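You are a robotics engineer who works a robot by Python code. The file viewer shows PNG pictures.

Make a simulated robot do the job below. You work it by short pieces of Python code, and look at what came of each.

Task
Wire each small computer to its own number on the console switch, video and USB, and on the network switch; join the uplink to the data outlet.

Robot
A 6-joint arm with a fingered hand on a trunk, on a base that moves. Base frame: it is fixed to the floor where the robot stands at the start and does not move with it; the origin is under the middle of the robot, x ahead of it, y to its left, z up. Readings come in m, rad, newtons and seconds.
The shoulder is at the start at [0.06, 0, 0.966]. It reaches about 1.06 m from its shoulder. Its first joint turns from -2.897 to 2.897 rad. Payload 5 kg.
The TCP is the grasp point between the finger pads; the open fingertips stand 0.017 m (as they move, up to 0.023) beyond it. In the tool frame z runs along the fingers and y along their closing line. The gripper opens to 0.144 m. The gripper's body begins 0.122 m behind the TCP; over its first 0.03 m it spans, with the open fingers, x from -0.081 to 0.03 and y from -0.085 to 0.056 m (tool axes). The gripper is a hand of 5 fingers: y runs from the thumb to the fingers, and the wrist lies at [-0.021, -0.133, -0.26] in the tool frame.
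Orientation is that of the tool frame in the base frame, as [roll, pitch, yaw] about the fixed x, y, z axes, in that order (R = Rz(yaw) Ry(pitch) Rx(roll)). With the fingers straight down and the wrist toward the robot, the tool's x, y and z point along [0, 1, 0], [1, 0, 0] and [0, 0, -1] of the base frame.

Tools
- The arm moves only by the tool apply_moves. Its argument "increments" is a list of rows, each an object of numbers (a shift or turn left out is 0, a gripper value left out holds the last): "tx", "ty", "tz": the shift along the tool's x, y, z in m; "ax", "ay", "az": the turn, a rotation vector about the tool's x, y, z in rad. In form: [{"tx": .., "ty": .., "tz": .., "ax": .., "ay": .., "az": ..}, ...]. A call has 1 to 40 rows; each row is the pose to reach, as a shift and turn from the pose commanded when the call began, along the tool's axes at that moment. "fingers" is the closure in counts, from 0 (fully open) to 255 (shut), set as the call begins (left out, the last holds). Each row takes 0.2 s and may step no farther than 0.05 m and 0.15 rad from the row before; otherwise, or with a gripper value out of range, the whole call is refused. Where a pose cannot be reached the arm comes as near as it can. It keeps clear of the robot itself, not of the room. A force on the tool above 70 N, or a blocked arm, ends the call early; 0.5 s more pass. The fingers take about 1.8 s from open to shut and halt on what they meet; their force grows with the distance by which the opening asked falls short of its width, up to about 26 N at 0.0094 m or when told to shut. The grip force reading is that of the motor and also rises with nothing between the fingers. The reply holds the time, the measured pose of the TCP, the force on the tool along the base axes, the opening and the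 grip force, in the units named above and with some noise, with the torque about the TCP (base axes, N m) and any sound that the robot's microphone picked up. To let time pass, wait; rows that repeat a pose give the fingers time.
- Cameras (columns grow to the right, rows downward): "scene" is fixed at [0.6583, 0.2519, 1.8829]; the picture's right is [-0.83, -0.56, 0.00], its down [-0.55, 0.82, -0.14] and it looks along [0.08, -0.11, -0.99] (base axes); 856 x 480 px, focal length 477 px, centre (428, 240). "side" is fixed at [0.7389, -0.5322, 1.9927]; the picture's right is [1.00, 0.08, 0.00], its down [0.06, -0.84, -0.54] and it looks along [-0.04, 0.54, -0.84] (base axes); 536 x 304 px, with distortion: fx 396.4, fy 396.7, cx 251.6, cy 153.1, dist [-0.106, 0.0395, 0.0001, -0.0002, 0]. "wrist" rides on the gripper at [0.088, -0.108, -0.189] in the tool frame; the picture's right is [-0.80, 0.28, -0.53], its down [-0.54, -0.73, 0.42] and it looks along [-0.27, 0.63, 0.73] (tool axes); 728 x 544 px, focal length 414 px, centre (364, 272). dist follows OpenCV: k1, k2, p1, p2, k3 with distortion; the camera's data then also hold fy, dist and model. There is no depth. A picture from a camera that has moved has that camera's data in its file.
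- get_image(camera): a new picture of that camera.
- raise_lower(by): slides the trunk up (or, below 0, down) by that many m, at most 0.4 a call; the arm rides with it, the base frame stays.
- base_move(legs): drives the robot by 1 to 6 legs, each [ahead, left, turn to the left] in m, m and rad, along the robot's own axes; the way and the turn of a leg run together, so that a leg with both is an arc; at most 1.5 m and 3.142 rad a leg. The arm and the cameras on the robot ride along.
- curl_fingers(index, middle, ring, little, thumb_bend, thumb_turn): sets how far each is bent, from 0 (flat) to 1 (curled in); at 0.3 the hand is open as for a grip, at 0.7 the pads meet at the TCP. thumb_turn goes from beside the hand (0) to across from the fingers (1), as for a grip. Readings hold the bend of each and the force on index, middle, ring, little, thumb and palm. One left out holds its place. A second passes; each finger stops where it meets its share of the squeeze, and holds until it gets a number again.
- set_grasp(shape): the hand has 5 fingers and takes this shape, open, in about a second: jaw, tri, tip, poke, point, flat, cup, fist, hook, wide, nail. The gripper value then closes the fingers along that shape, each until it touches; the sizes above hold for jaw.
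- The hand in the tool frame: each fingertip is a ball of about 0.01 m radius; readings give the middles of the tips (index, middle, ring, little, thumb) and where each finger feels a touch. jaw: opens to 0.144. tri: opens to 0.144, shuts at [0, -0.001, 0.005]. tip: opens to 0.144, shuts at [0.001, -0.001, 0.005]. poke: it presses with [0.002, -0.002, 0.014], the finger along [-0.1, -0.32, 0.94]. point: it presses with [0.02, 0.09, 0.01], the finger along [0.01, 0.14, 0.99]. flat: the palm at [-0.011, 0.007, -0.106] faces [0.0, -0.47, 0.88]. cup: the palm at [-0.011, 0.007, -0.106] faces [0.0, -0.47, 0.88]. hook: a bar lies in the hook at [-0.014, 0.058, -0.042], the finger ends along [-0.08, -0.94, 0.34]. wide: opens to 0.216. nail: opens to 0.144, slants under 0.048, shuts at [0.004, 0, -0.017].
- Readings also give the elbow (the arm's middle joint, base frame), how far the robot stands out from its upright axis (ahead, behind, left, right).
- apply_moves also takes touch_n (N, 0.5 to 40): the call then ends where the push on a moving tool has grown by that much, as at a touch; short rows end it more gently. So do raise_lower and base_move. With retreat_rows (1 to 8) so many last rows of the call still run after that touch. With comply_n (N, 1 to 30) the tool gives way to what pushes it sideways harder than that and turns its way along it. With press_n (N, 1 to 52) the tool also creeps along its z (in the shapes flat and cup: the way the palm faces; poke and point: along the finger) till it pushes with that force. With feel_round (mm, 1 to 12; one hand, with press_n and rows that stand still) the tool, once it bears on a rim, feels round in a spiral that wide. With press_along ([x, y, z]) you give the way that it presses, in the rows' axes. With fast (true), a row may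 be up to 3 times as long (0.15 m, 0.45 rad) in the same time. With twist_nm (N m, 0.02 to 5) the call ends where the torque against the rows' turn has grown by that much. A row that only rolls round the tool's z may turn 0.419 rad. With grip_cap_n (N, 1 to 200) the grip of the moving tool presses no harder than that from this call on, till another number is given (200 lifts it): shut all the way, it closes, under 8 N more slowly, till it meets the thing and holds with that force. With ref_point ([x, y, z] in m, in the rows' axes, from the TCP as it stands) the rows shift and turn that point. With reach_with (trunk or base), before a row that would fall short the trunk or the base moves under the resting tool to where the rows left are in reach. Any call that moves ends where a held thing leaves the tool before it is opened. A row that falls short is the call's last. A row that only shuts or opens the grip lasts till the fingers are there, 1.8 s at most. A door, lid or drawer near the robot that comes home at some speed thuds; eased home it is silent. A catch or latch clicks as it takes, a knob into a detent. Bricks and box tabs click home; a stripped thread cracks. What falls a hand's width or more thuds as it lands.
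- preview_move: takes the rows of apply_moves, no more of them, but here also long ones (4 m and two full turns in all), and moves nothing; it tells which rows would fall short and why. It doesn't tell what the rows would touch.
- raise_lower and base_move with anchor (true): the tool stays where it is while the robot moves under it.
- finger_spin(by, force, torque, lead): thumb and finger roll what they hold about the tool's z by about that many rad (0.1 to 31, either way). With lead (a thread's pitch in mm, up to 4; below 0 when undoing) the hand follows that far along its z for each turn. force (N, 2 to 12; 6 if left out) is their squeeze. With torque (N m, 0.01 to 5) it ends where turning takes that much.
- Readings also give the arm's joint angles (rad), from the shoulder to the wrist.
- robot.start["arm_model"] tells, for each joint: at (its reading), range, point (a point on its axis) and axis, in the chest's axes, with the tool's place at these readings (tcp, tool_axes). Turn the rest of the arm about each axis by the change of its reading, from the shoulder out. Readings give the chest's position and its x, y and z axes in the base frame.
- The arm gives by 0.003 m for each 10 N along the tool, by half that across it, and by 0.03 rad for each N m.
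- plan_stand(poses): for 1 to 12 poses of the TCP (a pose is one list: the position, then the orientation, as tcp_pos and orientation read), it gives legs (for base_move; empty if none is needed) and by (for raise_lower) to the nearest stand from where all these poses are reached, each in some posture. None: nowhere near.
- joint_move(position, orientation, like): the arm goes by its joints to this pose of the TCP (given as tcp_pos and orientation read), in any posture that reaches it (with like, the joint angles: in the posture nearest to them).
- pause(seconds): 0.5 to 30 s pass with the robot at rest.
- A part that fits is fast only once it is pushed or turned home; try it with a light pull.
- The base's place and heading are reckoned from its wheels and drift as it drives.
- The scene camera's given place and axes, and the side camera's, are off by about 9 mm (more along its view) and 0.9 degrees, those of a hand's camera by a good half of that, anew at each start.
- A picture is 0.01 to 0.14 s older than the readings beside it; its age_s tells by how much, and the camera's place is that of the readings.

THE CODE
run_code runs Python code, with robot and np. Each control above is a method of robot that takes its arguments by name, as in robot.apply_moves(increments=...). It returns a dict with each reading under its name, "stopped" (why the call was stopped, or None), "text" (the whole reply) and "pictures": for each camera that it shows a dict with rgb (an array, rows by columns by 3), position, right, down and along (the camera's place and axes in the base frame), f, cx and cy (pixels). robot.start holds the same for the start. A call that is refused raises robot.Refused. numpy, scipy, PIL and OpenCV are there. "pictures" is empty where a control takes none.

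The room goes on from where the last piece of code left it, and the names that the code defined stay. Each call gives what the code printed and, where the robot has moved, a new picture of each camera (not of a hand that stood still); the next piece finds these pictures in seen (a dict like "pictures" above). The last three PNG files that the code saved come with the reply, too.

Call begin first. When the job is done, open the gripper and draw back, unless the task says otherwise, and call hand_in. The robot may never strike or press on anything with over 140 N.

Request:
begin()

```text
The code runs in /workdir/runs/start0.
time: 0.0
tcp_pos: [0.5245, -0.1498, 1.1734]
orientation: [-3.14, 0.0, 1.571]
force: [-0.2, -0.4, 0.5]
torque: [0.01, 0.0, 0.0]
width: 0.1436
finger_force: 0.0
shape: jaw
bend: [0.3, 0.3, 0.3, 0.3, 0.3, 0.97]
finger forces: [0.1, 0.1, 0.1, 0.0, 0.1, 0.0]
fingertips: [[0.0091, 0.081, 0.005], [-0.0162, 0.082, 0.0062], [-0.0393, 0.0831, -0.0001], [-0.061, 0.0801, -0.0264], [0.0001, -0.0825, 0.0028]]
joint angles: [0.476, -0.18, 0.0, 1.567, -0.093, 1.395, -0.908]
elbow: [0.0376, 0.0102, 1.3192]
trunk travel left (down, up): [-0.375, 0.215]
robot x, y, heading: [0.0021, 0.0009, -0.002]
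stands out: [0.632, 0.319, 0.319, 0.319]
chest position: [-0.0001, -0.0004, 0.9644]
chest axes: [[1.0, 0.0, -0.0004], [0.0, 1.0, -0.0001], [0.0004, 0.0001, 1.0]]
at 0 s; pictures: scene, wrist, side
```

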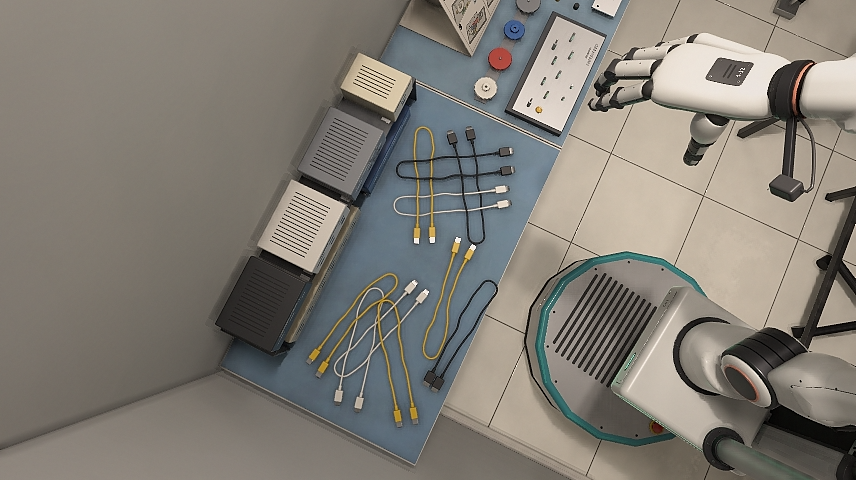

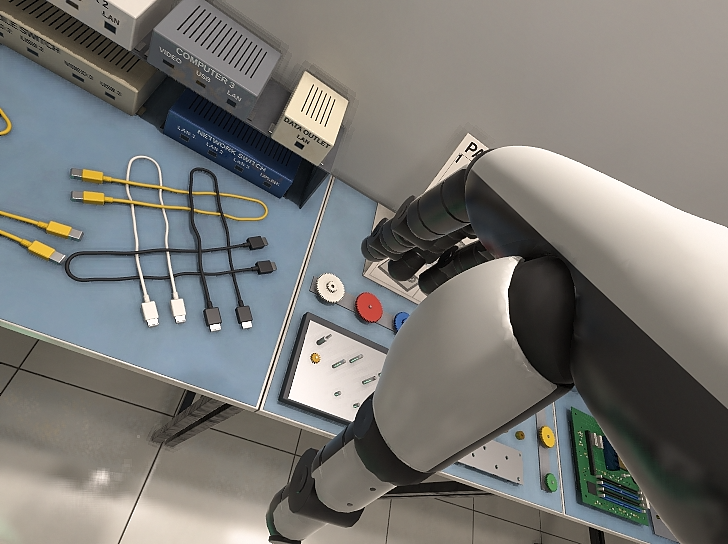

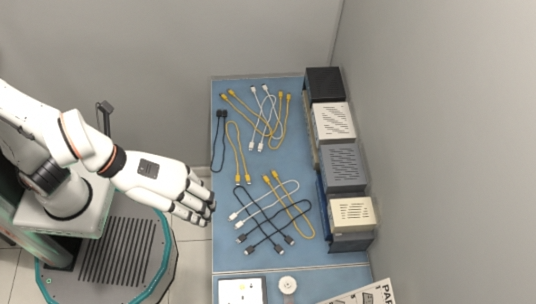

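```python
import time, cv2
from PIL import Image
print(robot.start.keys())
for k,v in robot.start.items():
    if k not in ('pictures','text'): print(k, v)
for c,p in robot.start['pictures'].items():
    print(c, {k:(v if k!='rgb' else v.shape) for k,v in p.items()})
print(dir(robot))
def crop(p, box, s, name):
    im = Image.fromarray(p['rgb'] if isinstance(p,dict) else p).crop(box)
    im = im.resize((int(im.width*s), int(im.height*s)), Image.BICUBIC); im.save(name)
P=robot.start['pictures']
crop(P['scene'],(200,30,580,480),3,'a.png')
crop(P['wrist'],(0,0,380,350),3,'b.png')
crop(P['side'],(190,50,400,290),5,'c.png')
```

```text
dict_keys(['stopped', 'text', 'time', 'tcp_pos', 'orientation', 'force', 'torque', 'width', 'finger_force', 'shape', 'bend', 'finger forces', 'fingertips', 'joint angles', 'elbow', 'trunk travel left (down, up)', 'robot x, y, heading', 'stands out', 'chest position', 'chest axes', 'pictures', 'arm_model'])
stopped None
time 0.0
tcp_pos [0.5245, -0.1498, 1.1734]
orientation [-3.14, 0.0, 1.571]
force [-0.2, -0.4, 0.5]
torque [0.01, 0.0, 0.0]
width 0.1436
finger_force 0.0
shape jaw
bend [0.3, 0.3, 0.3, 0.3, 0.3, 0.97]
finger forces [0.1, 0.1, 0.1, 0.0, 0.1, 0.0]
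fingertips [[0.0091, 0.081, 0.005], [-0.0162, 0.082, 0.0062], [-0.0393, 0.0831, -0.0001], [-0.061, 0.0801, -0.0264], [0.0001, -0.0825, 0.0028]]
joint angles [0.476, -0.18, 0.0, 1.567, -0.093, 1.395, -0.908]
elbow [0.0376, 0.0102, 1.3192]
trunk travel left (down, up) [-0.375, 0.215]
robot x, y, heading [0.0021, 0.0009, -0.002]
stands out [0.632, 0.319, 0.319, 0.319]
chest position [-0.0001, -0.0004, 0.9644]
chest axes [[1.0, 0.0, -0.0004], [0.0, 1.0, -0.0001], [0.0004, 0.0001, 1.0]]
arm_model {'at': [0.47717, -0.17907, 0.0, 1.56818, -0.09338, 1.39469, -0.90722], 'range': [[-2.86234, 2.86234], [-1.46608, 2.05949], [0.0, 0.0], [0.03491, 2.56563], [-2.86234, 2.86234], [-2.86234, 2.86234], [-3.00197, 3.00197]], 'point': [[0.0596, -0.0001, -0.1714], [0.0596, -0.0001, 0.0003], [0.0427, 0.0086, 0.1047], [0.0377, 0.0111, 0.3553], [0.1461, -0.0449, 0.4176], [0.3898, -0.1709, 0.4681], [0.4319, -0.1709, 0.4122]], 'axis': [[0.0004, 0.0001, -1.0], [0.4593, 0.8883, 0.0003], [0.0, 0.0, 0.0], [0.4593, 0.8883, 0.0003], [0.8736, -0.4517, 0.181], [0.8459, 0.5332, 0.0114], [0.6021, -0.0001, -0.7984]], 'slides': [False, False, False, False, False, False, False], 'tcp': [0.5232, -0.1497, 0.2079], 'tool_axes': [[0.0002, 1.0, 0.0], [1.0, -0.0002, 0.0004], [0.0004, 0.0, -1.0]]}
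scene {'position': array([0.6583, 0.2519, 1.8829]), 'right': array([-0.8295, -0.5584,  0.    ]), 'down': array([-0.5533,  0.8219, -0.1352]), 'along': array([ 0.0755, -0.1122, -0.9908]), 'f': 476.8, 'cx': 428.0, 'cy': 240.0, 'age_s': 0.046, 'rgb': (480, 856, 3)}
wrist {'position': array([ 0.4162, -0.0629,  1.363 ]), 'right': array([ 0.2847, -0.7961,  0.534 ]), 'down': array([-0.7253, -0.5432, -0.423 ]), 'along': array([ 0.6268, -0.2669, -0.732 ]), 'f': 414.4, 'cx': 364.0, 'cy': 272.0, 'age_s': 0.048, 'rgb': (544, 728, 3)}
side {'position': array([ 0.7389, -0.5322,  1.9927]), 'right': array([0.997, 0.077, 0.   ]), 'down': array([ 0.0646, -0.8372, -0.5431]), 'along': array([-0.0418,  0.5414, -0.8397]), 'f': 396.4, 'cx': 251.6, 'cy': 153.1, 'fy': 396.7, 'dist': array([-1.06e-01,  3.95e-02,  1.00e-04, -2.00e-04,  0.00e+00]), 'model': 'radial', 'age_s': 0.03, 'rgb': (304, 536, 3)}
['Refused', '__class__', '__delattr__', '__dict__', '__dir__', '__doc__', '__eq__', '__firstlineno__', '__format__', '__ge__', '__getattr__', '__getattribute__', '__getstate__', '__gt__', '__hash__', '__init__', '__init_subclass__', '__le__', '__lt__', '__module__', '__ne__', '__new__', '__reduce__', '__reduce_ex__', '__repr__', '__setattr__', '__sizeof__', '__static_attributes__', '__str__', '__subclasshook__', '__weakref__', '_answer', '_n', 'start']
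at 0 s; pictures: a.png, b.png, c.png
```

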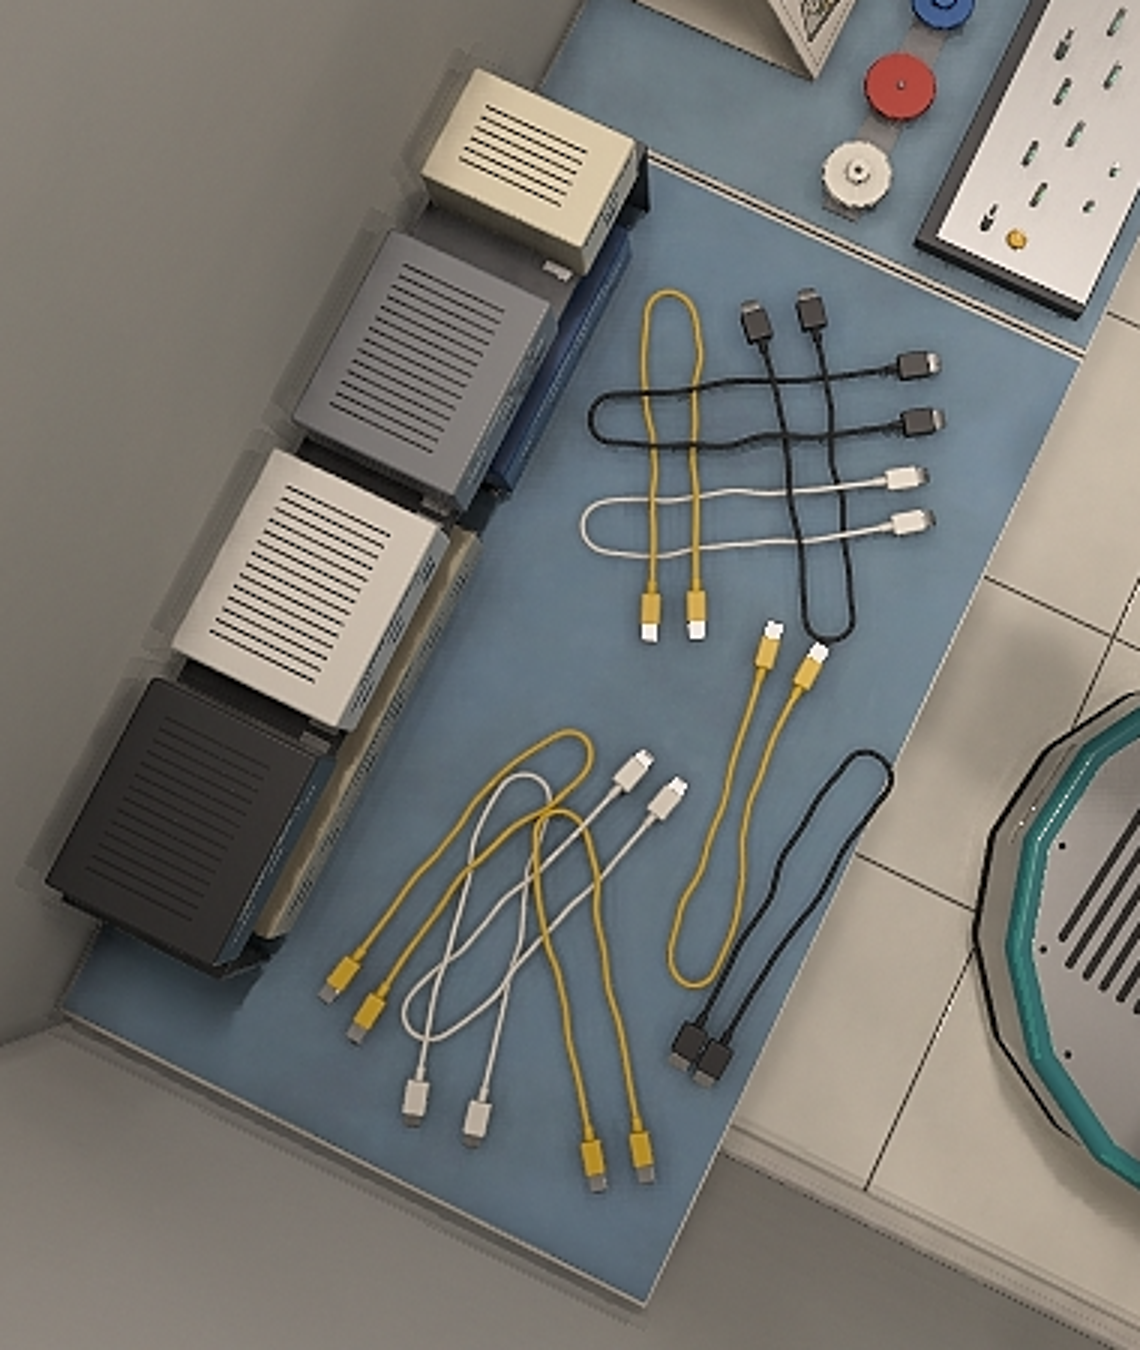

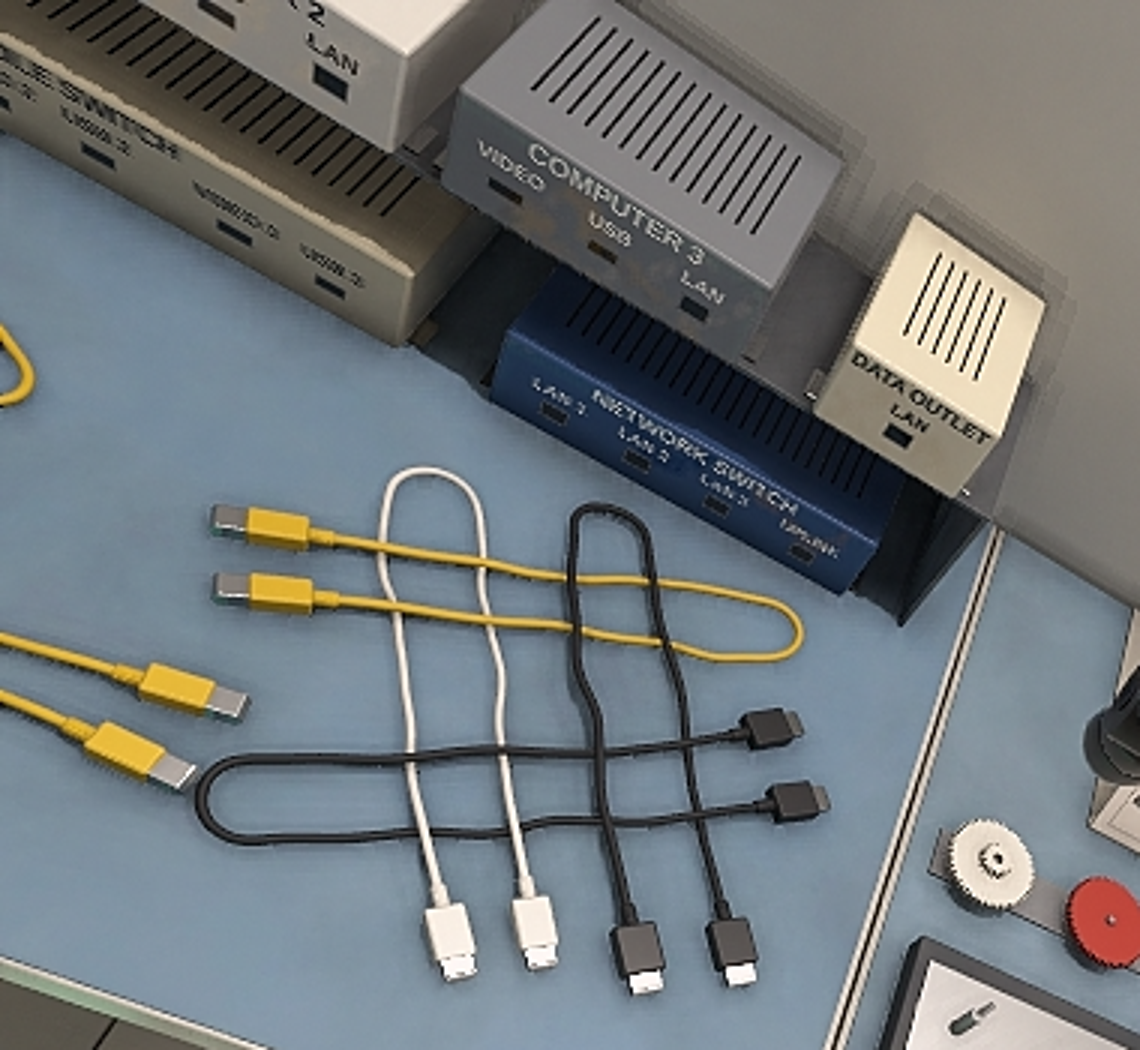

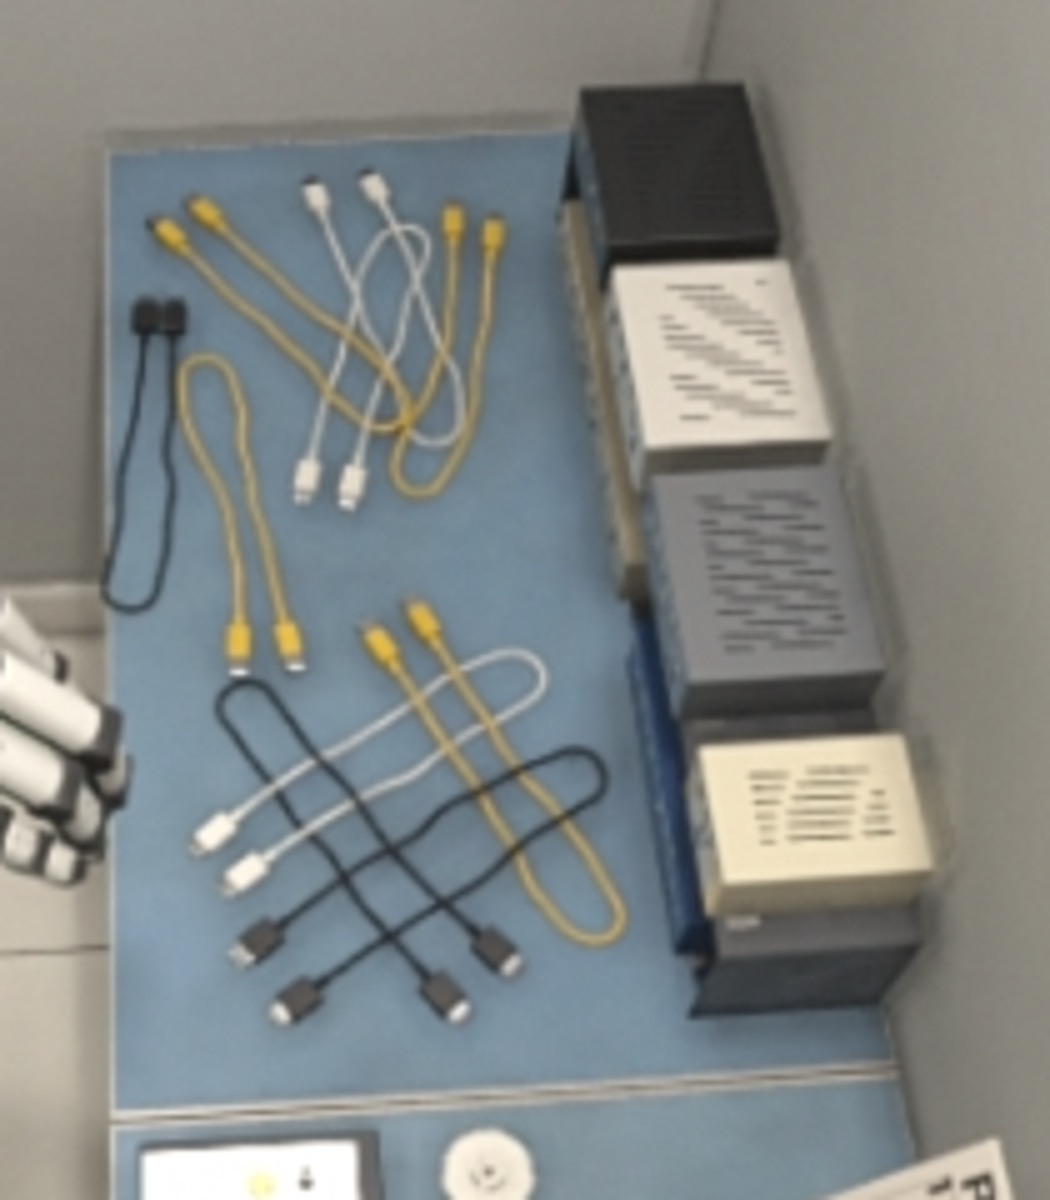

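```python
lib = r'''
import numpy as np, cv2, time, pickle, os
from PIL import Image, ImageDraw
from scipy.spatial.transform import Rotation as Rot
from scipy.optimize import least_squares
np.set_printoptions(precision=4, suppress=True, linewidth=160)
def Rm(rpy): return Rot.from_euler('xyz', rpy).as_matrix()
def rpy(R): return Rot.from_matrix(R).as_euler('xyz')
def rv(v): return Rot.from_rotvec(v).as_matrix()
def camR(p): return np.array([p['right'],p['down'],p['along']],float).T
def ray(p,u,v):
    if 'dist' in p and p['dist'] is not None:
        K=np.array([[p['f'],0,p['cx']],[0,p.get('fy',p['f']),p['cy']],[0,0,1]])
        x,y=cv2.undistortPoints(np.array([[[u,v]]],float),K,np.array(p['dist'],float))[0,0]
    else: x,y=(u-p['cx'])/p['f'],(v-p['cy'])/p['f']
    d=camR(p)@np.array([x,y,1.]); return np.array(p['position'],float), d/np.linalg.norm(d)
def proj(p,X):
    X=np.asarray(X,float); c=(X-np.array(p['position']))@camR(p)
    x,y=c[...,0]/c[...,2],c[...,1]/c[...,2]
    if 'dist' in p and p['dist'] is not None:
        k1,k2,p1,p2,k3=p['dist']; r2=x*x+y*y; s=1+k1*r2+k2*r2*r2+k3*r2**3
        x,y=x*s+2*p1*x*y+p2*(r2+2*x*x), y*s+p1*(r2+2*y*y)+2*p2*x*y
    return np.stack([p['cx']+p['f']*x, p['cy']+p.get('fy',p['f'])*y],-1)
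def onplane(p,u,v,val,ax=2):
    o,d=ray(p,u,v); return o+d*(val-o[ax])/d[ax]
def tri(obs):
    A=np.zeros((3,3));b=np.zeros(3);rs=[ray(*o) for o in obs]
    for o,d in rs:
        M=np.eye(3)-np.outer(d,d);A+=M;b+=M@o
    X=np.linalg.solve(A,b)
    return X,[round(float(np.linalg.norm(np.cross(X-o,d))),4) for o,d in rs]
def crop(p, box, s, name=None):
    im = Image.fromarray(p['rgb'] if isinstance(p,dict) else p).crop(tuple(int(b) for b in box))
    im = im.resize((int(im.width*s), int(im.height*s)), Image.BICUBIC)
    if name: im.save(name)
    return im
'''
open('lib1.py','w').write(lib); exec(lib)
P=robot.start['pictures']
def S(u,v): return (P['scene'],200+u/3,30+v/3)
def W(u,v): return (P['wrist'],u/3,v/3)
def D(u,v): return (P['side'],190+u/5,50+v/5)
print('yel plug', tri([S(651,609),W(278,528),D(424,620)]))
print('blk plug', tri([S(916,365),W(731,941),D(297,1000)]))
print('outlet corner FL', tri([S(582,247),W(852,343),D(699,745)]))
print('outlet corner FR', tri([S(637,142),W(1003,427),D(721,885)]))
print('outlet corner BR', tri([S(477,68),W(1046,300),D(935,868)]))
print('c3 FL', tri([S(455,497),W(460,90),D(650,473)]))
print('c3 FR', tri([S(549,303),W(775,290),D(687,683)]))
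print('c2 FR', tri([S(435,523),W(406,50),D(641,450)]))
print('c1 FL', tri([S(216,965),D(581,88)]))
print('table corner', tri([S(646,1303),D(108,152)]))
print('table corner', tri([S(1082,355),D(112,1112)]))
```

```text
yel plug (array([0.7626, 0.1414, 0.8209]), [0.0109, 0.0116, 0.0044])
blk plug (array([ 0.7005, -0.1273,  0.818 ]), [0.0128, 0.0132, 0.0005])
outlet corner FL (array([ 0.9226, -0.0157,  0.9709]), [0.0123, 0.0115, 0.0031])
outlet corner FR (array([ 0.9344, -0.0976,  0.9727]), [0.0109, 0.0112, 0.0011])
outlet corner BR (array([ 1.0544, -0.0806,  0.9703]), [0.0122, 0.0116, 0.0011])
c3 FL (array([0.8954, 0.1686, 0.9728]), [0.0099, 0.0099, 0.0046])
c3 FR (array([0.9184, 0.026 , 0.9697]), [0.0108, 0.0097, 0.0019])
c2 FR (array([0.8931, 0.1895, 0.9729]), [0.0111, 0.0107, 0.0007])
c1 FL (array([0.85  , 0.4808, 0.9952]), [0.0029, 0.0029])
table corner (array([0.4979, 0.5375, 0.8422]), [0.0003, 0.0003])
table corner (array([ 0.602 , -0.2104,  0.8359]), [0.0033, 0.0033])
at 0 s; pictures: none, as the robot has not moved
```

```python
for sh in ['tip','tri','nail']:
    r=robot.set_grasp(shape=sh)
    print(r['text'])
    for f in ([128,180,200,220,255] if sh!='tri' else [220]):
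        r=robot.apply_moves(increments=[{}]*3, fingers=f)
        print(sh,f,r['width'],r['bend'],r['fingertips'],r['tcp_pos'],r['orientation'])
    ims=[crop(r['pictures']['scene'],(560,0,856,220),2.5),crop(r['pictures']['side'],(60,100,240,250),3.66),Image.fromarray(r['pictures']['wrist']['rgb'])] if r['pictures'] else None
    print(r['pictures'].keys())
    if ims:
        w=sum(i.width for i in ims); o=Image.new('RGB',(w,550)); x=0
        for i in ims: o.paste(i,(x,0)); x+=i.width
        o.save(sh+'.png')
print(r['text'])
```

```text
time: 0.9
tcp_pos: [0.5243, -0.1498, 1.1737]
orientation: [-3.14, 0.0, 1.569]
force: [0.8, -0.5, 0.0]
torque: [-0.01, 0.01, -0.01]
width: 0.1398
finger_force: 0.2
shape: tip
bend: [0.32, 0.9, 0.94, 0.92, 0.31, 0.97]
finger forces: [0.0, 0.0, 0.1, 0.1, 0.1, 0.1]
fingertips: [[0.0015, 0.076, 0.0068], [-0.0131, -0.0048, -0.0611], [-0.0357, -0.0101, -0.0748], [-0.0519, -0.0141, -0.0789], [0.0001, -0.0825, 0.0028]]
joint angles: [0.476, -0.18, 0.0, 1.569, -0.094, 1.395, -0.906]
elbow: [0.0376, 0.0102, 1.3192]
trunk travel left (down, up): [-0.375, 0.215]
robot x, y, heading: [0.0021, 0.0009, -0.002]
stands out: [0.614, 0.319, 0.319, 0.319]
chest position: [-0.0001, -0.0004, 0.9644]
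chest axes: [[1.0, 0.0, -0.0004], [0.0, 1.0, -0.0001], [0.0004, 0.0001, 1.0]]
tip 128 0.0706 [0.5, 0.93, 0.95, 0.96, 0.51, 1.0] [[-0.0001, 0.0458, 0.006], [-0.0131, -0.0051, -0.0669], [-0.0354, -0.0106, -0.0795], [-0.0508, -0.0123, -0.0878], [0.0, -0.0466, 0.0046]] [0.5247, -0.1498, 1.1732] [-3.138, 0.0, 1.571]
tip 180 0.041 [0.59, 0.93, 0.95, 0.96, 0.59, 1.0] [[0.0002, 0.0294, 0.0045], [-0.0119, -0.0067, -0.067], [-0.0354, -0.0106, -0.0795], [-0.0518, -0.0118, -0.088], [-0.0003, -0.0329, 0.0038]] [0.5247, -0.1498, 1.1732] [-3.138, 0.0, 1.571]
tip 200 0.0316 [0.6, 0.93, 0.95, 0.96, 0.61, 1.0] [[0.0, 0.0257, 0.0058], [-0.0119, -0.0067, -0.067], [-0.0354, -0.0106, -0.0795], [-0.0518, -0.0118, -0.088], [0.0002, -0.0264, 0.0045]] [0.5247, -0.1498, 1.1732] [-3.138, 0.0, 1.571]
tip 220 0.0189 [0.64, 0.93, 0.95, 0.96, 0.65, 1.0] [[0.0009, 0.0185, 0.0066], [-0.0124, -0.005, -0.0668], [-0.0354, -0.0106, -0.0795], [-0.0516, -0.0108, -0.0885], [0.0003, -0.0201, 0.005]] [0.5247, -0.1498, 1.1732] [-3.138, 0.0, 1.571]
tip 255 0.0001 [0.7, 0.98, 0.99, 1.0, 0.7, 1.0] [[0.0014, 0.0072, 0.0061], [-0.0119, -0.0061, -0.0769], [-0.0353, -0.0085, -0.0869], [-0.0501, -0.0085, -0.0952], [-0.0009, -0.0068, 0.0026]] [0.5247, -0.1498, 1.1732] [-3.14, 0.0, 1.571]
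dict_keys([])
time: 9.5
tcp_pos: [0.5248, -0.1498, 1.1731]
orientation: [-3.138, 0.0, 1.571]
force: [-0.2, 0.2, -0.1]
torque: [0.0, -0.04, 0.01]
width: 0.1361
finger_force: 0.0
shape: tri
bend: [0.32, 0.33, 0.97, 0.97, 0.32, 0.98]
finger forces: [0.1, 0.0, 0.0, 0.0, 0.0, 0.0]
fingertips: [[0.0107, 0.0788, 0.0063], [-0.0124, 0.0762, 0.0053], [-0.0343, -0.0105, -0.0831], [-0.052, -0.0114, -0.0897], [0.0013, -0.0726, 0.0065]]
joint angles: [0.476, -0.178, 0.0, 1.567, -0.093, 1.395, -0.908]
elbow: [0.0372, 0.0105, 1.3187]
trunk travel left (down, up): [-0.375, 0.215]
robot x, y, heading: [0.0021, 0.0009, -0.002]
stands out: [0.631, 0.319, 0.319, 0.319]
chest position: [-0.0001, -0.0004, 0.9644]
chest axes: [[1.0, 0.0, -0.0004], [0.0, 1.0, -0.0001], [0.0004, 0.0001, 1.0]]
tri 220 0.0197 [0.65, 0.65, 0.95, 0.96, 0.65, 1.0] [[0.0114, 0.0195, 0.005], [-0.0121, 0.0202, 0.0051], [-0.035, -0.0105, -0.079], [-0.0524, -0.0113, -0.0879], [0.0005, -0.0199, 0.0046]] [0.5247, -0.1498, 1.1732] [-3.138, 0.0, 1.571]
dict_keys([])
time: 13.4
tcp_pos: [0.5247, -0.1498, 1.1733]
orientation: [-3.14, 0.0, 1.571]
force: [-1.0, -0.5, -0.1]
torque: [0.03, -0.01, 0.01]
width: 0.1328
finger_force: 0.0
shape: nail
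bend: [0.31, 0.91, 0.95, 0.96, 0.34, 0.98]
finger forces: [0.0, 0.0, 0.0, 0.1, 0.0, 0.0]
fingertips: [[0.0004, 0.0774, 0.0053], [-0.0126, -0.0064, -0.0631], [-0.0353, -0.0105, -0.0782], [-0.0524, -0.0113, -0.0879], [0.0, -0.0811, 0.003]]
joint angles: [0.476, -0.178, 0.0, 1.567, -0.094, 1.395, -0.906]
elbow: [0.0388, 0.0113, 1.3205]
trunk travel left (down, up): [-0.375, 0.215]
robot x, y, heading: [0.0021, 0.0009, -0.002]
stands out: [0.615, 0.319, 0.319, 0.319]
chest position: [-0.0001, -0.0004, 0.9644]
chest axes: [[1.0, 0.0, -0.0004], [0.0, 1.0, -0.0001], [0.0004, 0.0001, 1.0]]
nail 128 0.0719 [0.5, 0.93, 0.95, 0.96, 0.51, 1.0] [[-0.0001, 0.0462, 0.0048], [-0.0126, -0.0046, -0.0673], [-0.0346, -0.0101, -0.0792], [-0.0506, -0.0119, -0.0874], [0.0, -0.0466, 0.0036]] [0.5247, -0.1498, 1.1732] [-3.138, 0.0, 1.571]
nail 180 0.0413 [0.69, 0.93, 0.95, 0.96, 0.48, 1.0] [[0.0024, 0.0313, -0.0161], [-0.0126, -0.0046, -0.0673], [-0.0346, -0.0101, -0.0792], [-0.0506, -0.0119, -0.0874], [0.0036, -0.0329, -0.0178]] [0.5247, -0.1498, 1.1732] [-3.138, 0.0, 1.571]
nail 200 0.0301 [0.71, 0.93, 0.95, 0.96, 0.48, 1.0] [[0.0036, 0.026, -0.015], [-0.012, -0.0063, -0.0672], [-0.0346, -0.0101, -0.0792], [-0.0513, -0.012, -0.088], [0.0037, -0.0267, -0.0177]] [0.5247, -0.1498, 1.1732] [-3.138, 0.0, 1.571]
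nail 220 0.0201 [0.72, 0.93, 0.95, 0.96, 0.49, 1.0] [[0.004, 0.0194, -0.0156], [-0.0126, -0.0052, -0.0667], [-0.0348, -0.0098, -0.0783], [-0.0513, -0.012, -0.088], [0.0032, -0.0209, -0.0191]] [0.5247, -0.1498, 1.1732] [-3.138, 0.0, 1.571]
nail 255 0.0 [0.76, 0.97, 0.98, 0.99, 0.57, 1.0] [[0.0066, 0.0059, -0.0165], [-0.0113, -0.0061, -0.0751], [-0.0353, -0.0096, -0.0845], [-0.051, -0.0112, -0.0937], [0.0026, -0.0088, -0.0191]] [0.5247, -0.1498, 1.1732] [-3.138, 0.0, 1.571]
dict_keys([])
time: 21.5
tcp_pos: [0.5247, -0.1498, 1.1732]
orientation: [-3.138, 0.0, 1.571]
force: [0.2, 0.4, 0.0]
mean force: [0.0, 0.14, 0.02]
torque: [-0.01, -0.01, 0.0]
width: 0.0
finger_force: 26.1
shape: nail
bend: [0.76, 0.97, 0.98, 0.99, 0.57, 1.0]
finger forces: [0.0, 0.1, 0.1, 0.0, 0.0, 0.0]
fingertips: [[0.0066, 0.0059, -0.0165], [-0.0113, -0.0061, -0.0751], [-0.0353, -0.0096, -0.0845], [-0.051, -0.0112, -0.0937], [0.0026, -0.0088, -0.0191]]
joint angles: [0.476, -0.178, 0.0, 1.567, -0.094, 1.395, -0.906]
elbow: [0.0394, 0.0115, 1.3226]
joints allow a turn about the tool's z of: [2.094, -1.396]
trunk travel left (down, up): [-0.375, 0.215]
robot x, y, heading: [0.0021, 0.0009, -0.002]
stands out: [0.593, 0.319, 0.319, 0.319]
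chest position: [-0.0001, -0.0004, 0.9644]
chest axes: [[1.0, 0.0, -0.0004], [0.0, 1.0, -0.0001], [0.0004, 0.0001, 1.0]]
at 22 s; pictures: scene, wrist, side
```

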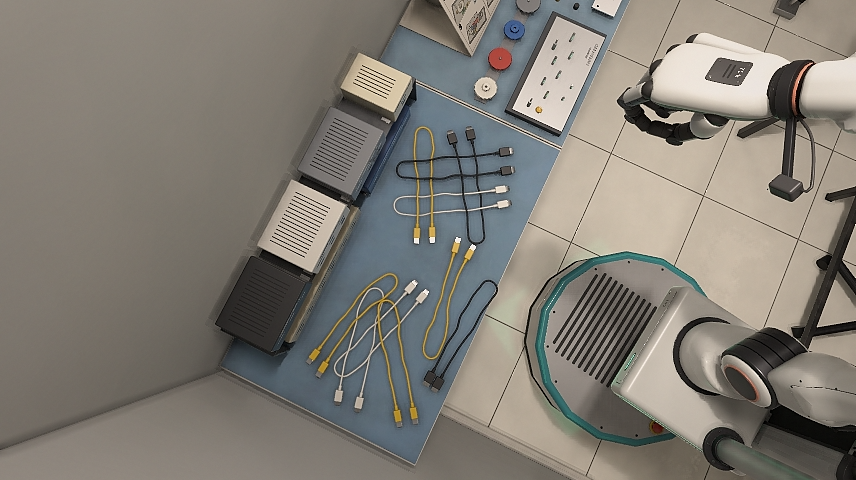

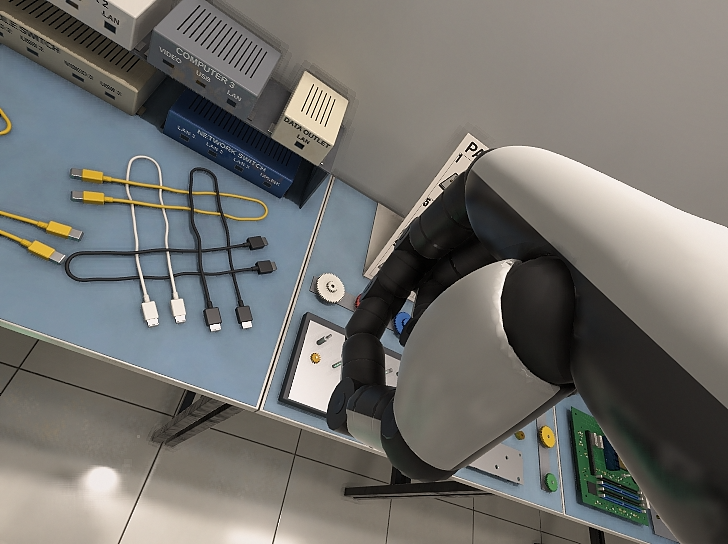

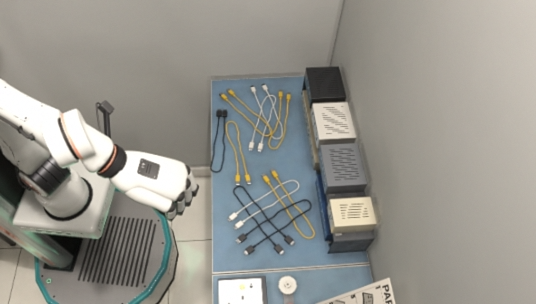

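```python
lib2 = r'''
AM=robot.start['arm_model']
AT=np.array(AM['at']); AP=np.array(AM['point']); AX=np.array(AM['axis']); RNG=np.array(AM['range'])
for i in range(7):
    if np.linalg.norm(AX[i])>0: AX[i]/=np.linalg.norm(AX[i])
TCP0=np.array(AM['tcp']); R0=Rot.from_matrix(np.array(AM['tool_axes']).T).as_matrix()
JI=[0,1,3,4,5,6]
def fk(q, full=False):
    R=np.eye(3); t=np.zeros(3); pts=[]; axs=[]
    for i in range(7):
        pts.append(R@AP[i]+t); axs.append(R@AX[i])
        if i==2: continue
        Ri=rv(AX[i]*(q[i]-AT[i])); t=t+R@(AP[i]-Ri@AP[i]); R=R@Ri
    p=R@TCP0+t
    if full: return p,R@R0,np.array(pts),np.array(axs)
    return p,R@R0
def ik(p,R,q0,it=60):
    q=np.array(q0,float)
    for k in range(it):
        pp,RR,pts,axs=fk(q,True)
        e=np.r_[p-pp,0.3*Rot.from_matrix(R@RR.T).as_rotvec()]
        if np.linalg.norm(e)<2e-5: break
        J=np.array([np.r_[np.cross(axs[i],pp-pts[i]),0.3*axs[i]] for i in JI]).T
        dq=J.T@np.linalg.solve(J@J.T+1e-5*np.eye(6),e)
        m=np.abs(dq).max()
        if m>0.4: dq*=0.4/m
        q[JI]+=dq
    return q,float(np.linalg.norm(e))
def inlim(q): return float(min(min(q[i]-RNG[i,0],RNG[i,1]-q[i]) for i in JI))
def ikall(p,R,n=30,seed=0):
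    rs=np.random.RandomState(seed); sols=[]
    for k in range(n):
        q0=rs.uniform(RNG[:,0],RNG[:,1]); q,e=ik(p,R,q0)
        q=(q+np.pi)%(2*np.pi)-np.pi
        if e<1e-3 and inlim(q)>0 and not any(np.abs(q-s).max()<0.02 for s in sols): sols.append(q)
    return sols
class G: pass
g=globals().get('g') or G()
def upd(r):
    if 'tcp_pos' in r:
        g.r=r; g.p=np.array(r['tcp_pos']); g.R=Rm(r['orientation']); g.q=np.array(r['joint angles'])
        g.cp=np.array(r['chest position']); g.cR=np.array(r['chest axes']).T
    return r
def tochest(p,R): return g.cR.T@(p-g.cp), g.cR.T@R
def brief(r=None):
    r=r or g.r
    print('t',r['time'],'p',r['tcp_pos'],'o',r['orientation'],'F',r.get('mean force',r['force']),'w',r['width'],'ff',r['finger forces'],'q',r['joint angles'],'stop',r['stopped'])
'''
open('lib2.py','w').write(lib2); exec(lib2)
upd(r)
p,R=fk(g.q); print(g.cR@p+g.cp, g.p, rpy(g.cR@R))
sc=P['scene']; sd=P['side']
for uv in [(440,407),(590,478),(470,420)]: print('floor line', onplane(sc,*uv,0.0), onplane(sc,*uv,0.08))
for uv in [(221,368),(415,464),(561,149),(416,81)]: print('table', onplane(sc,*uv,0.82))
for uv in [(212,80),(212,272),(368,264)]: print('table side', onplane(sd,*uv,0.82))
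for uv in [(190,167),(208,166)]: print('floor side', onplane(sd,*uv,0.0), onplane(sd,*uv,0.08))
# wall corner line (vertical)
for z in (0.82,1.0,1.2,1.4): print(z, onplane(sc,221,372,z), onplane(sc,0,448,z), onplane(sd,343,0,z), onplane(sd,331,62,z))
r=robot.get_image(camera='wrist'); print(r.keys()); print(r['text'])
```

```text
[ 0.5236 -0.1497  1.1721] [ 0.5247 -0.1498  1.1732] [-3.1412 -0.0003  1.5707]
floor line [0.4059 0.545  0.    ] [0.4166 0.5326 0.08  ]
floor line [-0.2002  0.4447  0.    ] [-0.1637  0.4365  0.08  ]
floor line [0.2852 0.521  0.    ] [0.301  0.5096 0.08  ]
table [0.9554 0.615  0.82  ]
table [0.4952 0.5434 0.82  ]
table [ 0.6029 -0.216   0.82  ]
table [ 0.974  -0.1665  0.82  ]
table side [0.4949 0.5604 0.82  ]
table side [ 0.5954 -0.2051  0.82  ]
table side [ 1.0626 -0.1472  0.82  ]
floor side [0.2867 0.628  0.    ] [0.3049 0.5814 0.08  ]
floor side [ 0.3914  0.643  -0.    ] [0.4054 0.5959 0.08  ]
0.82 [0.9503 0.6217 0.82  ] [1.2443 1.0088 0.82  ] [1.0529 1.1351 0.82  ] [0.977 0.702 0.82 ]
1.0 [0.9008 0.5591 1.    ] [1.145  0.8807 1.    ] [1.0047 0.8792 1.    ] [0.9405 0.5125 1.    ]
1.2 [0.8459 0.4895 1.2   ] [1.0348 0.7382 1.2   ] [0.9512 0.5948 1.2   ] [0.8998 0.302  1.2   ]
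1.4 [0.7909 0.4199 1.4   ] [0.9245 0.5958 1.4   ] [0.8976 0.3105 1.4   ] [0.8592 0.0916 1.4   ]
dict_keys(['stopped', 'text', 'taken', 'pictures'])
taken
at 22 s; pictures: none, as the robot has not moved
```

```python
lib3 = r'''
# bench frame: X toward the devices, Y to the left (rough until surveyed)
if not hasattr(g,'psi'):
    g.psi=np.radians(8.0); g.org=np.zeros(3)
def RT(): return rv([0,0,g.psi])
def t2b(p): return np.asarray(p,float)@RT().T+g.org
def b2t(p): return (np.asarray(p,float)-g.org)@RT()
ROOM=dict(wallX=1.04,wallY=0.49,ztab=0.825,frontX=0.555,devX=0.895,devZ=0.985,devY0=-0.26,devY1=0.38)
HAND=[((0,0,0.0),0.012),((0,0.035,-0.04),0.014),((0,-0.035,-0.04),0.014),((0.005,0.04,-0.09),0.02),((0.005,-0.055,-0.09),0.025),
      ((-0.02,0.035,-0.06),0.022),((-0.055,0.02,-0.075),0.022),((-0.025,0.0,-0.12),0.05),((-0.02,-0.05,-0.16),0.05),((0.088,-0.115,-0.2),0.032),((0.035,-0.115,-0.22),0.02)]
def spheres(q):
    p,R,pts,axs=fk(q,True); S=[]
    for c,r in HAND: S.append((p+R@np.array(c),r,'hand%s'%(c,)))
    w=p+R@np.array([-0.021,-0.133,-0.26])
    S.append((pts[6],0.048,'j7')); S.append((w,0.048,'w'))
    S.append((pts[5],0.048,'j6'))
    # meeting point of axes 5 and 6
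    A=np.array([axs[4],-axs[5]]).T; s=np.linalg.lstsq(A,pts[5]-pts[4],rcond=None)[0]; w2=pts[4]+s[0]*axs[4]
    S.append((w2,0.048,'w56'))
    for a in np.linspace(0,1,6)[:-1]: S.append((pts[3]+(w2-pts[3])*a,0.055,'fore'))
    for a in (0.33,0.66,1): S.append((pts[1]+(pts[3]-pts[1])*a,0.075,'upper'))
    return [(g.cR@c+g.cp,r,n) for c,r,n in S]
def boxd(c,lo,hi):
    d=np.maximum(np.maximum(np.array(lo)-c,c-np.array(hi)),0)
    if d.max()>0: return np.linalg.norm(d)
    return -min((c-np.array(lo)).min(),(np.array(hi)-c).min())
def clear(q,skip=0):
    best=(9,'','')
    for c,r,n in spheres(q)[skip:]:
        c=b2t(c); Q=ROOM
        for nm,d in (('back',Q['wallX']-c[0]),('left',Q['wallY']-c[1]),('table',boxd(c,(Q['frontX'],-2,0.6),(2,2,Q['ztab']))),
                     ('dev',boxd(c,(Q['devX'],Q['devY0'],0.6),(2,Q['devY1'],Q['devZ']))),('other',boxd(c,(0.57,-2,0.6),(2,-0.31,0.88))),('card',boxd(c,(0.76,-0.7,0.6),(2,-0.33,1.06)))):
            if d-r<best[0]: best=(round(d-r,4),n,nm)
    return best
def interp(p0,R0_,p1,R1,step=0.03,astep=0.1):
    w=Rot.from_matrix(R0_.T@R1).as_rotvec()
    n=int(max(1,np.ceil(np.linalg.norm(p1-p0)/step),np.ceil(np.linalg.norm(w)/astep)))
    return [(p0+(p1-p0)*k/n,R0_@rv(w*k/n)) for k in range(1,n+1)]
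def checkpath(path,q=None,skip=0):
    q=g.q.copy() if q is None else q.copy(); worst=(9,'',''); lim=9; emax=0; jump=0
    for p,R in path:
        q2,e=ik(*tochest(p,R),q); jump=max(jump,np.abs(q2-q).max()); q=q2
        emax=max(emax,e); lim=min(lim,inlim(q)); c=clear(q,skip)
        if c[0]<worst[0]: worst=c
    return dict(q=q,err=round(emax,4),lim=round(lim,3),jump=round(float(jump),3),clear=worst)
def rows_for(path,p0=None,R0_=None):
    p0=g.p if p0 is None else p0; R0_=g.R if R0_ is None else R0_; rows=[]
    for p,R in path:
        t=R0_.T@(p-p0); w=Rot.from_matrix(R0_.T@R).as_rotvec()
        rows.append(dict(tx=float(t[0]),ty=float(t[1]),tz=float(t[2]),ax=float(w[0]),ay=float(w[1]),az=float(w[2])))
    return rows
def go(p,R=None,step=0.03,astep=0.1,minclear=0.015,skip=0,hold=1,say=True,**kw):
    p=np.asarray(p,float); R=g.R if R is None else R
    path=interp(g.p,g.R,p,R,step,astep); c=checkpath(path,skip=skip)
    if c['err']>0.002 or c['lim']<0.0 or c['jump']>0.6 or c['clear'][0]<minclear: raise RuntimeError('path not ok %s'%c)
    while path:
        part=path[:36]; path=path[36:]
        r=upd(robot.apply_moves(increments=rows_for(part+([part[-1]]*hold if not path else [])),**kw))
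        if r['stopped']: break
    if say or r['stopped']: brief(r)
    return r
if not hasattr(g,'pics'): g.pics=[]
def snap(cam='wrist',keep=True):
    p=robot.get_image(camera=cam)['pictures'][cam]
    p['tp']=g.p.copy(); p['tR']=g.R.copy(); p['cam']=cam; p['q']=g.q.copy()
    if keep: p['id']=len(g.pics); g.pics.append(p)
    return p
def RA(theta,yaw=0.):
    # nose along tool +x side, hand tilted back by theta; yaw in the bench frame
    s,c=np.sin(theta),np.cos(theta)
    return RT()@rv([0,0,yaw])@np.array([[c,0,s],[0,-1,0],[s,0,-c]]).T
def RB(theta,yaw=0.):
    s,c=np.sin(theta),np.cos(theta)
    return RT()@rv([0,0,yaw])@np.array([[-c,0,-s],[0,1,0],[s,0,-c]]).T
def montage(ims,name,cols=2):
    ims=[Image.fromarray(i['rgb']) if isinstance(i,dict) else (Image.fromarray(i) if isinstance(i,np.ndarray) else i) for i in ims]
    w=max(i.width for i in ims); h=max(i.height for i in ims); rows=(len(ims)+cols-1)//cols
    o=Image.new('RGB',(w*cols,h*rows))
    for k,i in enumerate(ims): o.paste(i,((k%cols)*w,(k//cols)*h))
    o.save(name)
'''
open('lib3.py','w').write(lib3); exec(lib3)
for nm,x in dict(tabFL=(0.4952,0.5434,0.82),tabFR=(0.6029,-0.216,0.82),wall=(0.966,0.646,1),c1FL=(0.85,0.4808,0.99),c3FL=(0.8954,0.1686,0.97),outFR=(0.9344,-0.0976,0.97),outBR=(1.0544,-0.0806,0.97)).items(): print(nm,b2t(x))
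print(clear(g.q))
w=P['wrist']; R=Rm(robot.start['orientation']); print(R.T@(w['position']-np.array(robot.start['tcp_pos'])), R.T@camR(w))
for th in (0,0.5,0.8):
  for nm,f in (('A',RA),('B',RB)):
    for pt in [(0.7,-0.1,1.0),(0.7,0.15,1.0)]:
        print(nm,th,pt,checkpath(interp(g.p,g.R,t2b(pt),f(th))))
```

```text
tabFL [0.566  0.4692 0.82  ]
tabFR [ 0.567  -0.2978  0.82  ]
wall [1.0465 0.5053 1.    ]
c1FL [0.9086 0.3578 0.99  ]
c3FL [0.9102 0.0423 0.97  ]
outFR [ 0.9117 -0.2267  0.97  ]
outBR [ 1.0329 -0.2266  0.97  ]
(np.float64(0.2777), 'hand(-0.02, 0.035, -0.06)', 'card')
[ 0.0869 -0.1086 -0.1894] [[-0.7962 -0.5431 -0.267 ]
 [ 0.2837 -0.7247  0.6279]
 [-0.5345  0.4242  0.731 ]]
A 0 (0.7, -0.1, 1.0) {'q': array([-0.2073,  0.5189,  0.    ,  1.1282, -1.2459,  1.8824,  1.069 ]), 'err': 0.0, 'lim': 0.909, 'jump': 0.2, 'clear': (np.float64(0.163), 'hand(0, 0, 0.0)', 'table')}
A 0 (0.7, 0.15, 1.0) {'q': array([-0.5798,  0.7974,  0.    ,  0.682 , -1.5623,  2.4518,  0.9281]), 'err': 0.0, 'lim': 0.411, 'jump': 0.233, 'clear': (np.float64(0.1587), 'w56', 'left')}
B 0 (0.7, -0.1, 1.0) {'q': array([ 0.1873,  0.8993,  0.    ,  0.5063, -0.2925,  2.4389, -2.6726]), 'err': 0.0, 'lim': 0.329, 'jump': 0.191, 'clear': (np.float64(0.1444), 'hand(-0.055, 0.02, -0.075)', 'dev')}
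B 0 (0.7, 0.15, 1.0) {'q': array([-0.1779,  0.682 ,  0.    ,  0.873 ,  0.0367,  1.8962, -2.1392]), 'err': 0.0, 'lim': 0.838, 'jump': 0.132, 'clear': (np.float64(0.1444), 'hand(-0.055, 0.02, -0.075)', 'dev')}
A 0.5 (0.7, -0.1, 1.0) {'q': array([-0.2239,  0.1664,  0.    ,  1.7168, -1.1668,  1.1879,  1.8756]), 'err': 0.0, 'lim': 0.703, 'jump': 0.214, 'clear': (np.float64(0.163), 'hand(0, 0, 0.0)', 'table')}
A 0.5 (0.7, 0.15, 1.0) {'q': array([-0.6701,  0.386 ,  0.    ,  1.4248, -1.3088,  1.6489,  1.9602]), 'err': 0.0, 'lim': 0.692, 'jump': 0.254, 'clear': (np.float64(0.1586), 'j6', 'left')}
B 0.5 (0.7, -0.1, 1.0) {'q': array([ 0.2579,  0.3879,  0.    ,  1.3723,  0.3487,  1.5712, -2.7909]), 'err': 0.0, 'lim': 0.211, 'jump': 0.115, 'clear': (np.float64(0.163), 'hand(0, 0, 0.0)', 'table')}
B 0.5 (0.7, 0.15, 1.0) {'q': array([-0.187 ,  0.2569,  0.    ,  1.551 ,  0.474 ,  1.1388, -2.3418]), 'err': 0.0, 'lim': 0.66, 'jump': 0.091, 'clear': (np.float64(0.163), 'hand(0, 0, 0.0)', 'table')}
A 0.8 (0.7, -0.1, 1.0) {'q': array([-0.2349,  0.053 ,  0.    ,  1.9849, -1.4255,  0.9129,  2.4675]), 'err': 0.0, 'lim': 0.509, 'jump': 0.282, 'clear': (np.float64(0.163), 'hand(0, 0, 0.0)', 'table')}
A 0.8 (0.7, 0.15, 1.0) {'q': array([-0.7258,  0.282 ,  0.    ,  1.6984, -1.4758,  1.4318,  2.4643]), 'err': 0.0, 'lim': 0.535, 'jump': 0.287, 'clear': (np.float64(0.1586), 'j6', 'left')}
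B 0.8 (0.7, -0.1, 1.0) {'q': array([ 0.3068,  0.2373,  0.    ,  1.6807,  0.6939,  1.3273, -3.1199]), 'err': 0.0, 'lim': -0.118, 'jump': 0.136, 'clear': (np.float64(0.163), 'hand(0, 0, 0.0)', 'table')}
B 0.8 (0.7, 0.15, 1.0) {'q': array([-0.1936,  0.101 ,  0.    ,  1.8506,  0.8867,  0.8084, -2.7186]), 'err': 0.0, 'lim': 0.283, 'jump': 0.127, 'clear': (np.float64(0.163), 'hand(0, 0, 0.0)', 'table')}
at 22 s; pictures: none, as the robot has not moved
```

```python
upd(robot.set_grasp(shape='tip')); upd(robot.apply_moves(increments=[{}]*2,fingers=200))
poses=[((0.72,-0.12,1.02),RB(0.3,-0.7)),((0.76,-0.15,0.93),RB(0.6,-0.5)),((0.76,0.0,0.93),RB(0.7,-0.5)),((0.76,0.12,0.93),RB(0.7,-0.4)),((0.74,0.22,0.93),RB(0.7,-0.3))]
ims=[]
for pt,R in poses:
    print(checkpath(interp(g.p,g.R,t2b(pt),R)))
    go(t2b(pt),R); ims.append(snap())
montage(ims[:4],'a.png')
```

```text
{'q': array([ 0.1812,  0.3209,  0.    ,  1.3769,  0.2688,  1.181 , -1.8274]), 'err': 0.0, 'lim': 0.98, 'jump': 0.093, 'clear': (np.float64(0.1585), 'hand(-0.02, 0.035, -0.06)', 'dev')}
t 28.6 p [0.728, -0.0196, 1.0214] o [3.139, 0.304, 2.576] F [-0.2, 0.7, 0.4] w 0.0304 ff [0.1, 0.0, 0.0, 0.0, 0.0, 0.0] q [0.183, 0.309, 0.0, 1.393, 0.276, 1.171, -1.829] stop None
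{'q': array([ 0.2198,  0.3704,  0.    ,  1.6002,  0.7047,  0.8487, -2.4381]), 'err': 0.0, 'lim': 0.564, 'jump': 0.185, 'clear': (np.float64(0.093), 'hand(0, 0, 0.0)', 'table')}
t 30.2 p [0.774, -0.0418, 0.9276] o [-3.14, 0.602, 2.784] F [0.1, 0.5, -0.3] w 0.0304 ff [0.0, 0.0, 0.0, 0.1, 0.0, 0.1] q [0.22, 0.372, 0.0, 1.606, 0.714, 0.843, -2.447] stop None
{'q': array([-0.0689,  0.2412,  0.    ,  1.8132,  0.8989,  0.4657, -2.3236]), 'err': 0.0, 'lim': 0.574, 'jump': 0.076, 'clear': (np.float64(0.0911), 'hand(0, 0, 0.0)', 'table')}
t 31.8 p [0.7523, 0.1042, 0.9325] o [-3.138, 0.695, 2.784] F [-0.7, -0.3, 0.4] w 0.0304 ff [0.0, 0.0, 0.0, 0.0, 0.0, 0.1] q [-0.066, 0.241, 0.0, 1.806, 0.874, 0.476, -2.304] stop None
{'q': array([-0.2661,  0.2633,  0.    ,  1.7841,  0.8231,  0.3878, -2.1523]), 'err': 0.0, 'lim': 0.725, 'jump': 0.04, 'clear': (np.float64(0.093), 'hand(0, 0, 0.0)', 'table')}
t 33.2 p [0.7345, 0.227, 0.9293] o [-3.14, 0.7, 2.881] F [0.2, 0.7, -0.1] w 0.0304 ff [0.1, 0.0, 0.0, 0.1, 0.0, 0.0] q [-0.272, 0.262, 0.0, 1.785, 0.81, 0.38, -2.133] stop None
{'q': array([-0.4242,  0.2732,  0.    ,  1.7694,  0.749 ,  0.3452, -2.0238]), 'err': 0.0, 'lim': 0.779, 'jump': 0.039, 'clear': (np.float64(0.0925), 'hand(0, 0, 0.0)', 'table')}
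t 34.6 p [0.7038, 0.3205, 0.9308] o [3.141, 0.704, 2.98] F [1.1, 0.2, -0.2] w 0.0304 ff [0.0, 0.0, 0.1, 0.1, 0.1, 0.0] q [-0.424, 0.272, 0.0, 1.77, 0.752, 0.342, -2.026] stop None
at 35 s; pictures: scene, wrist, side, a.png
```

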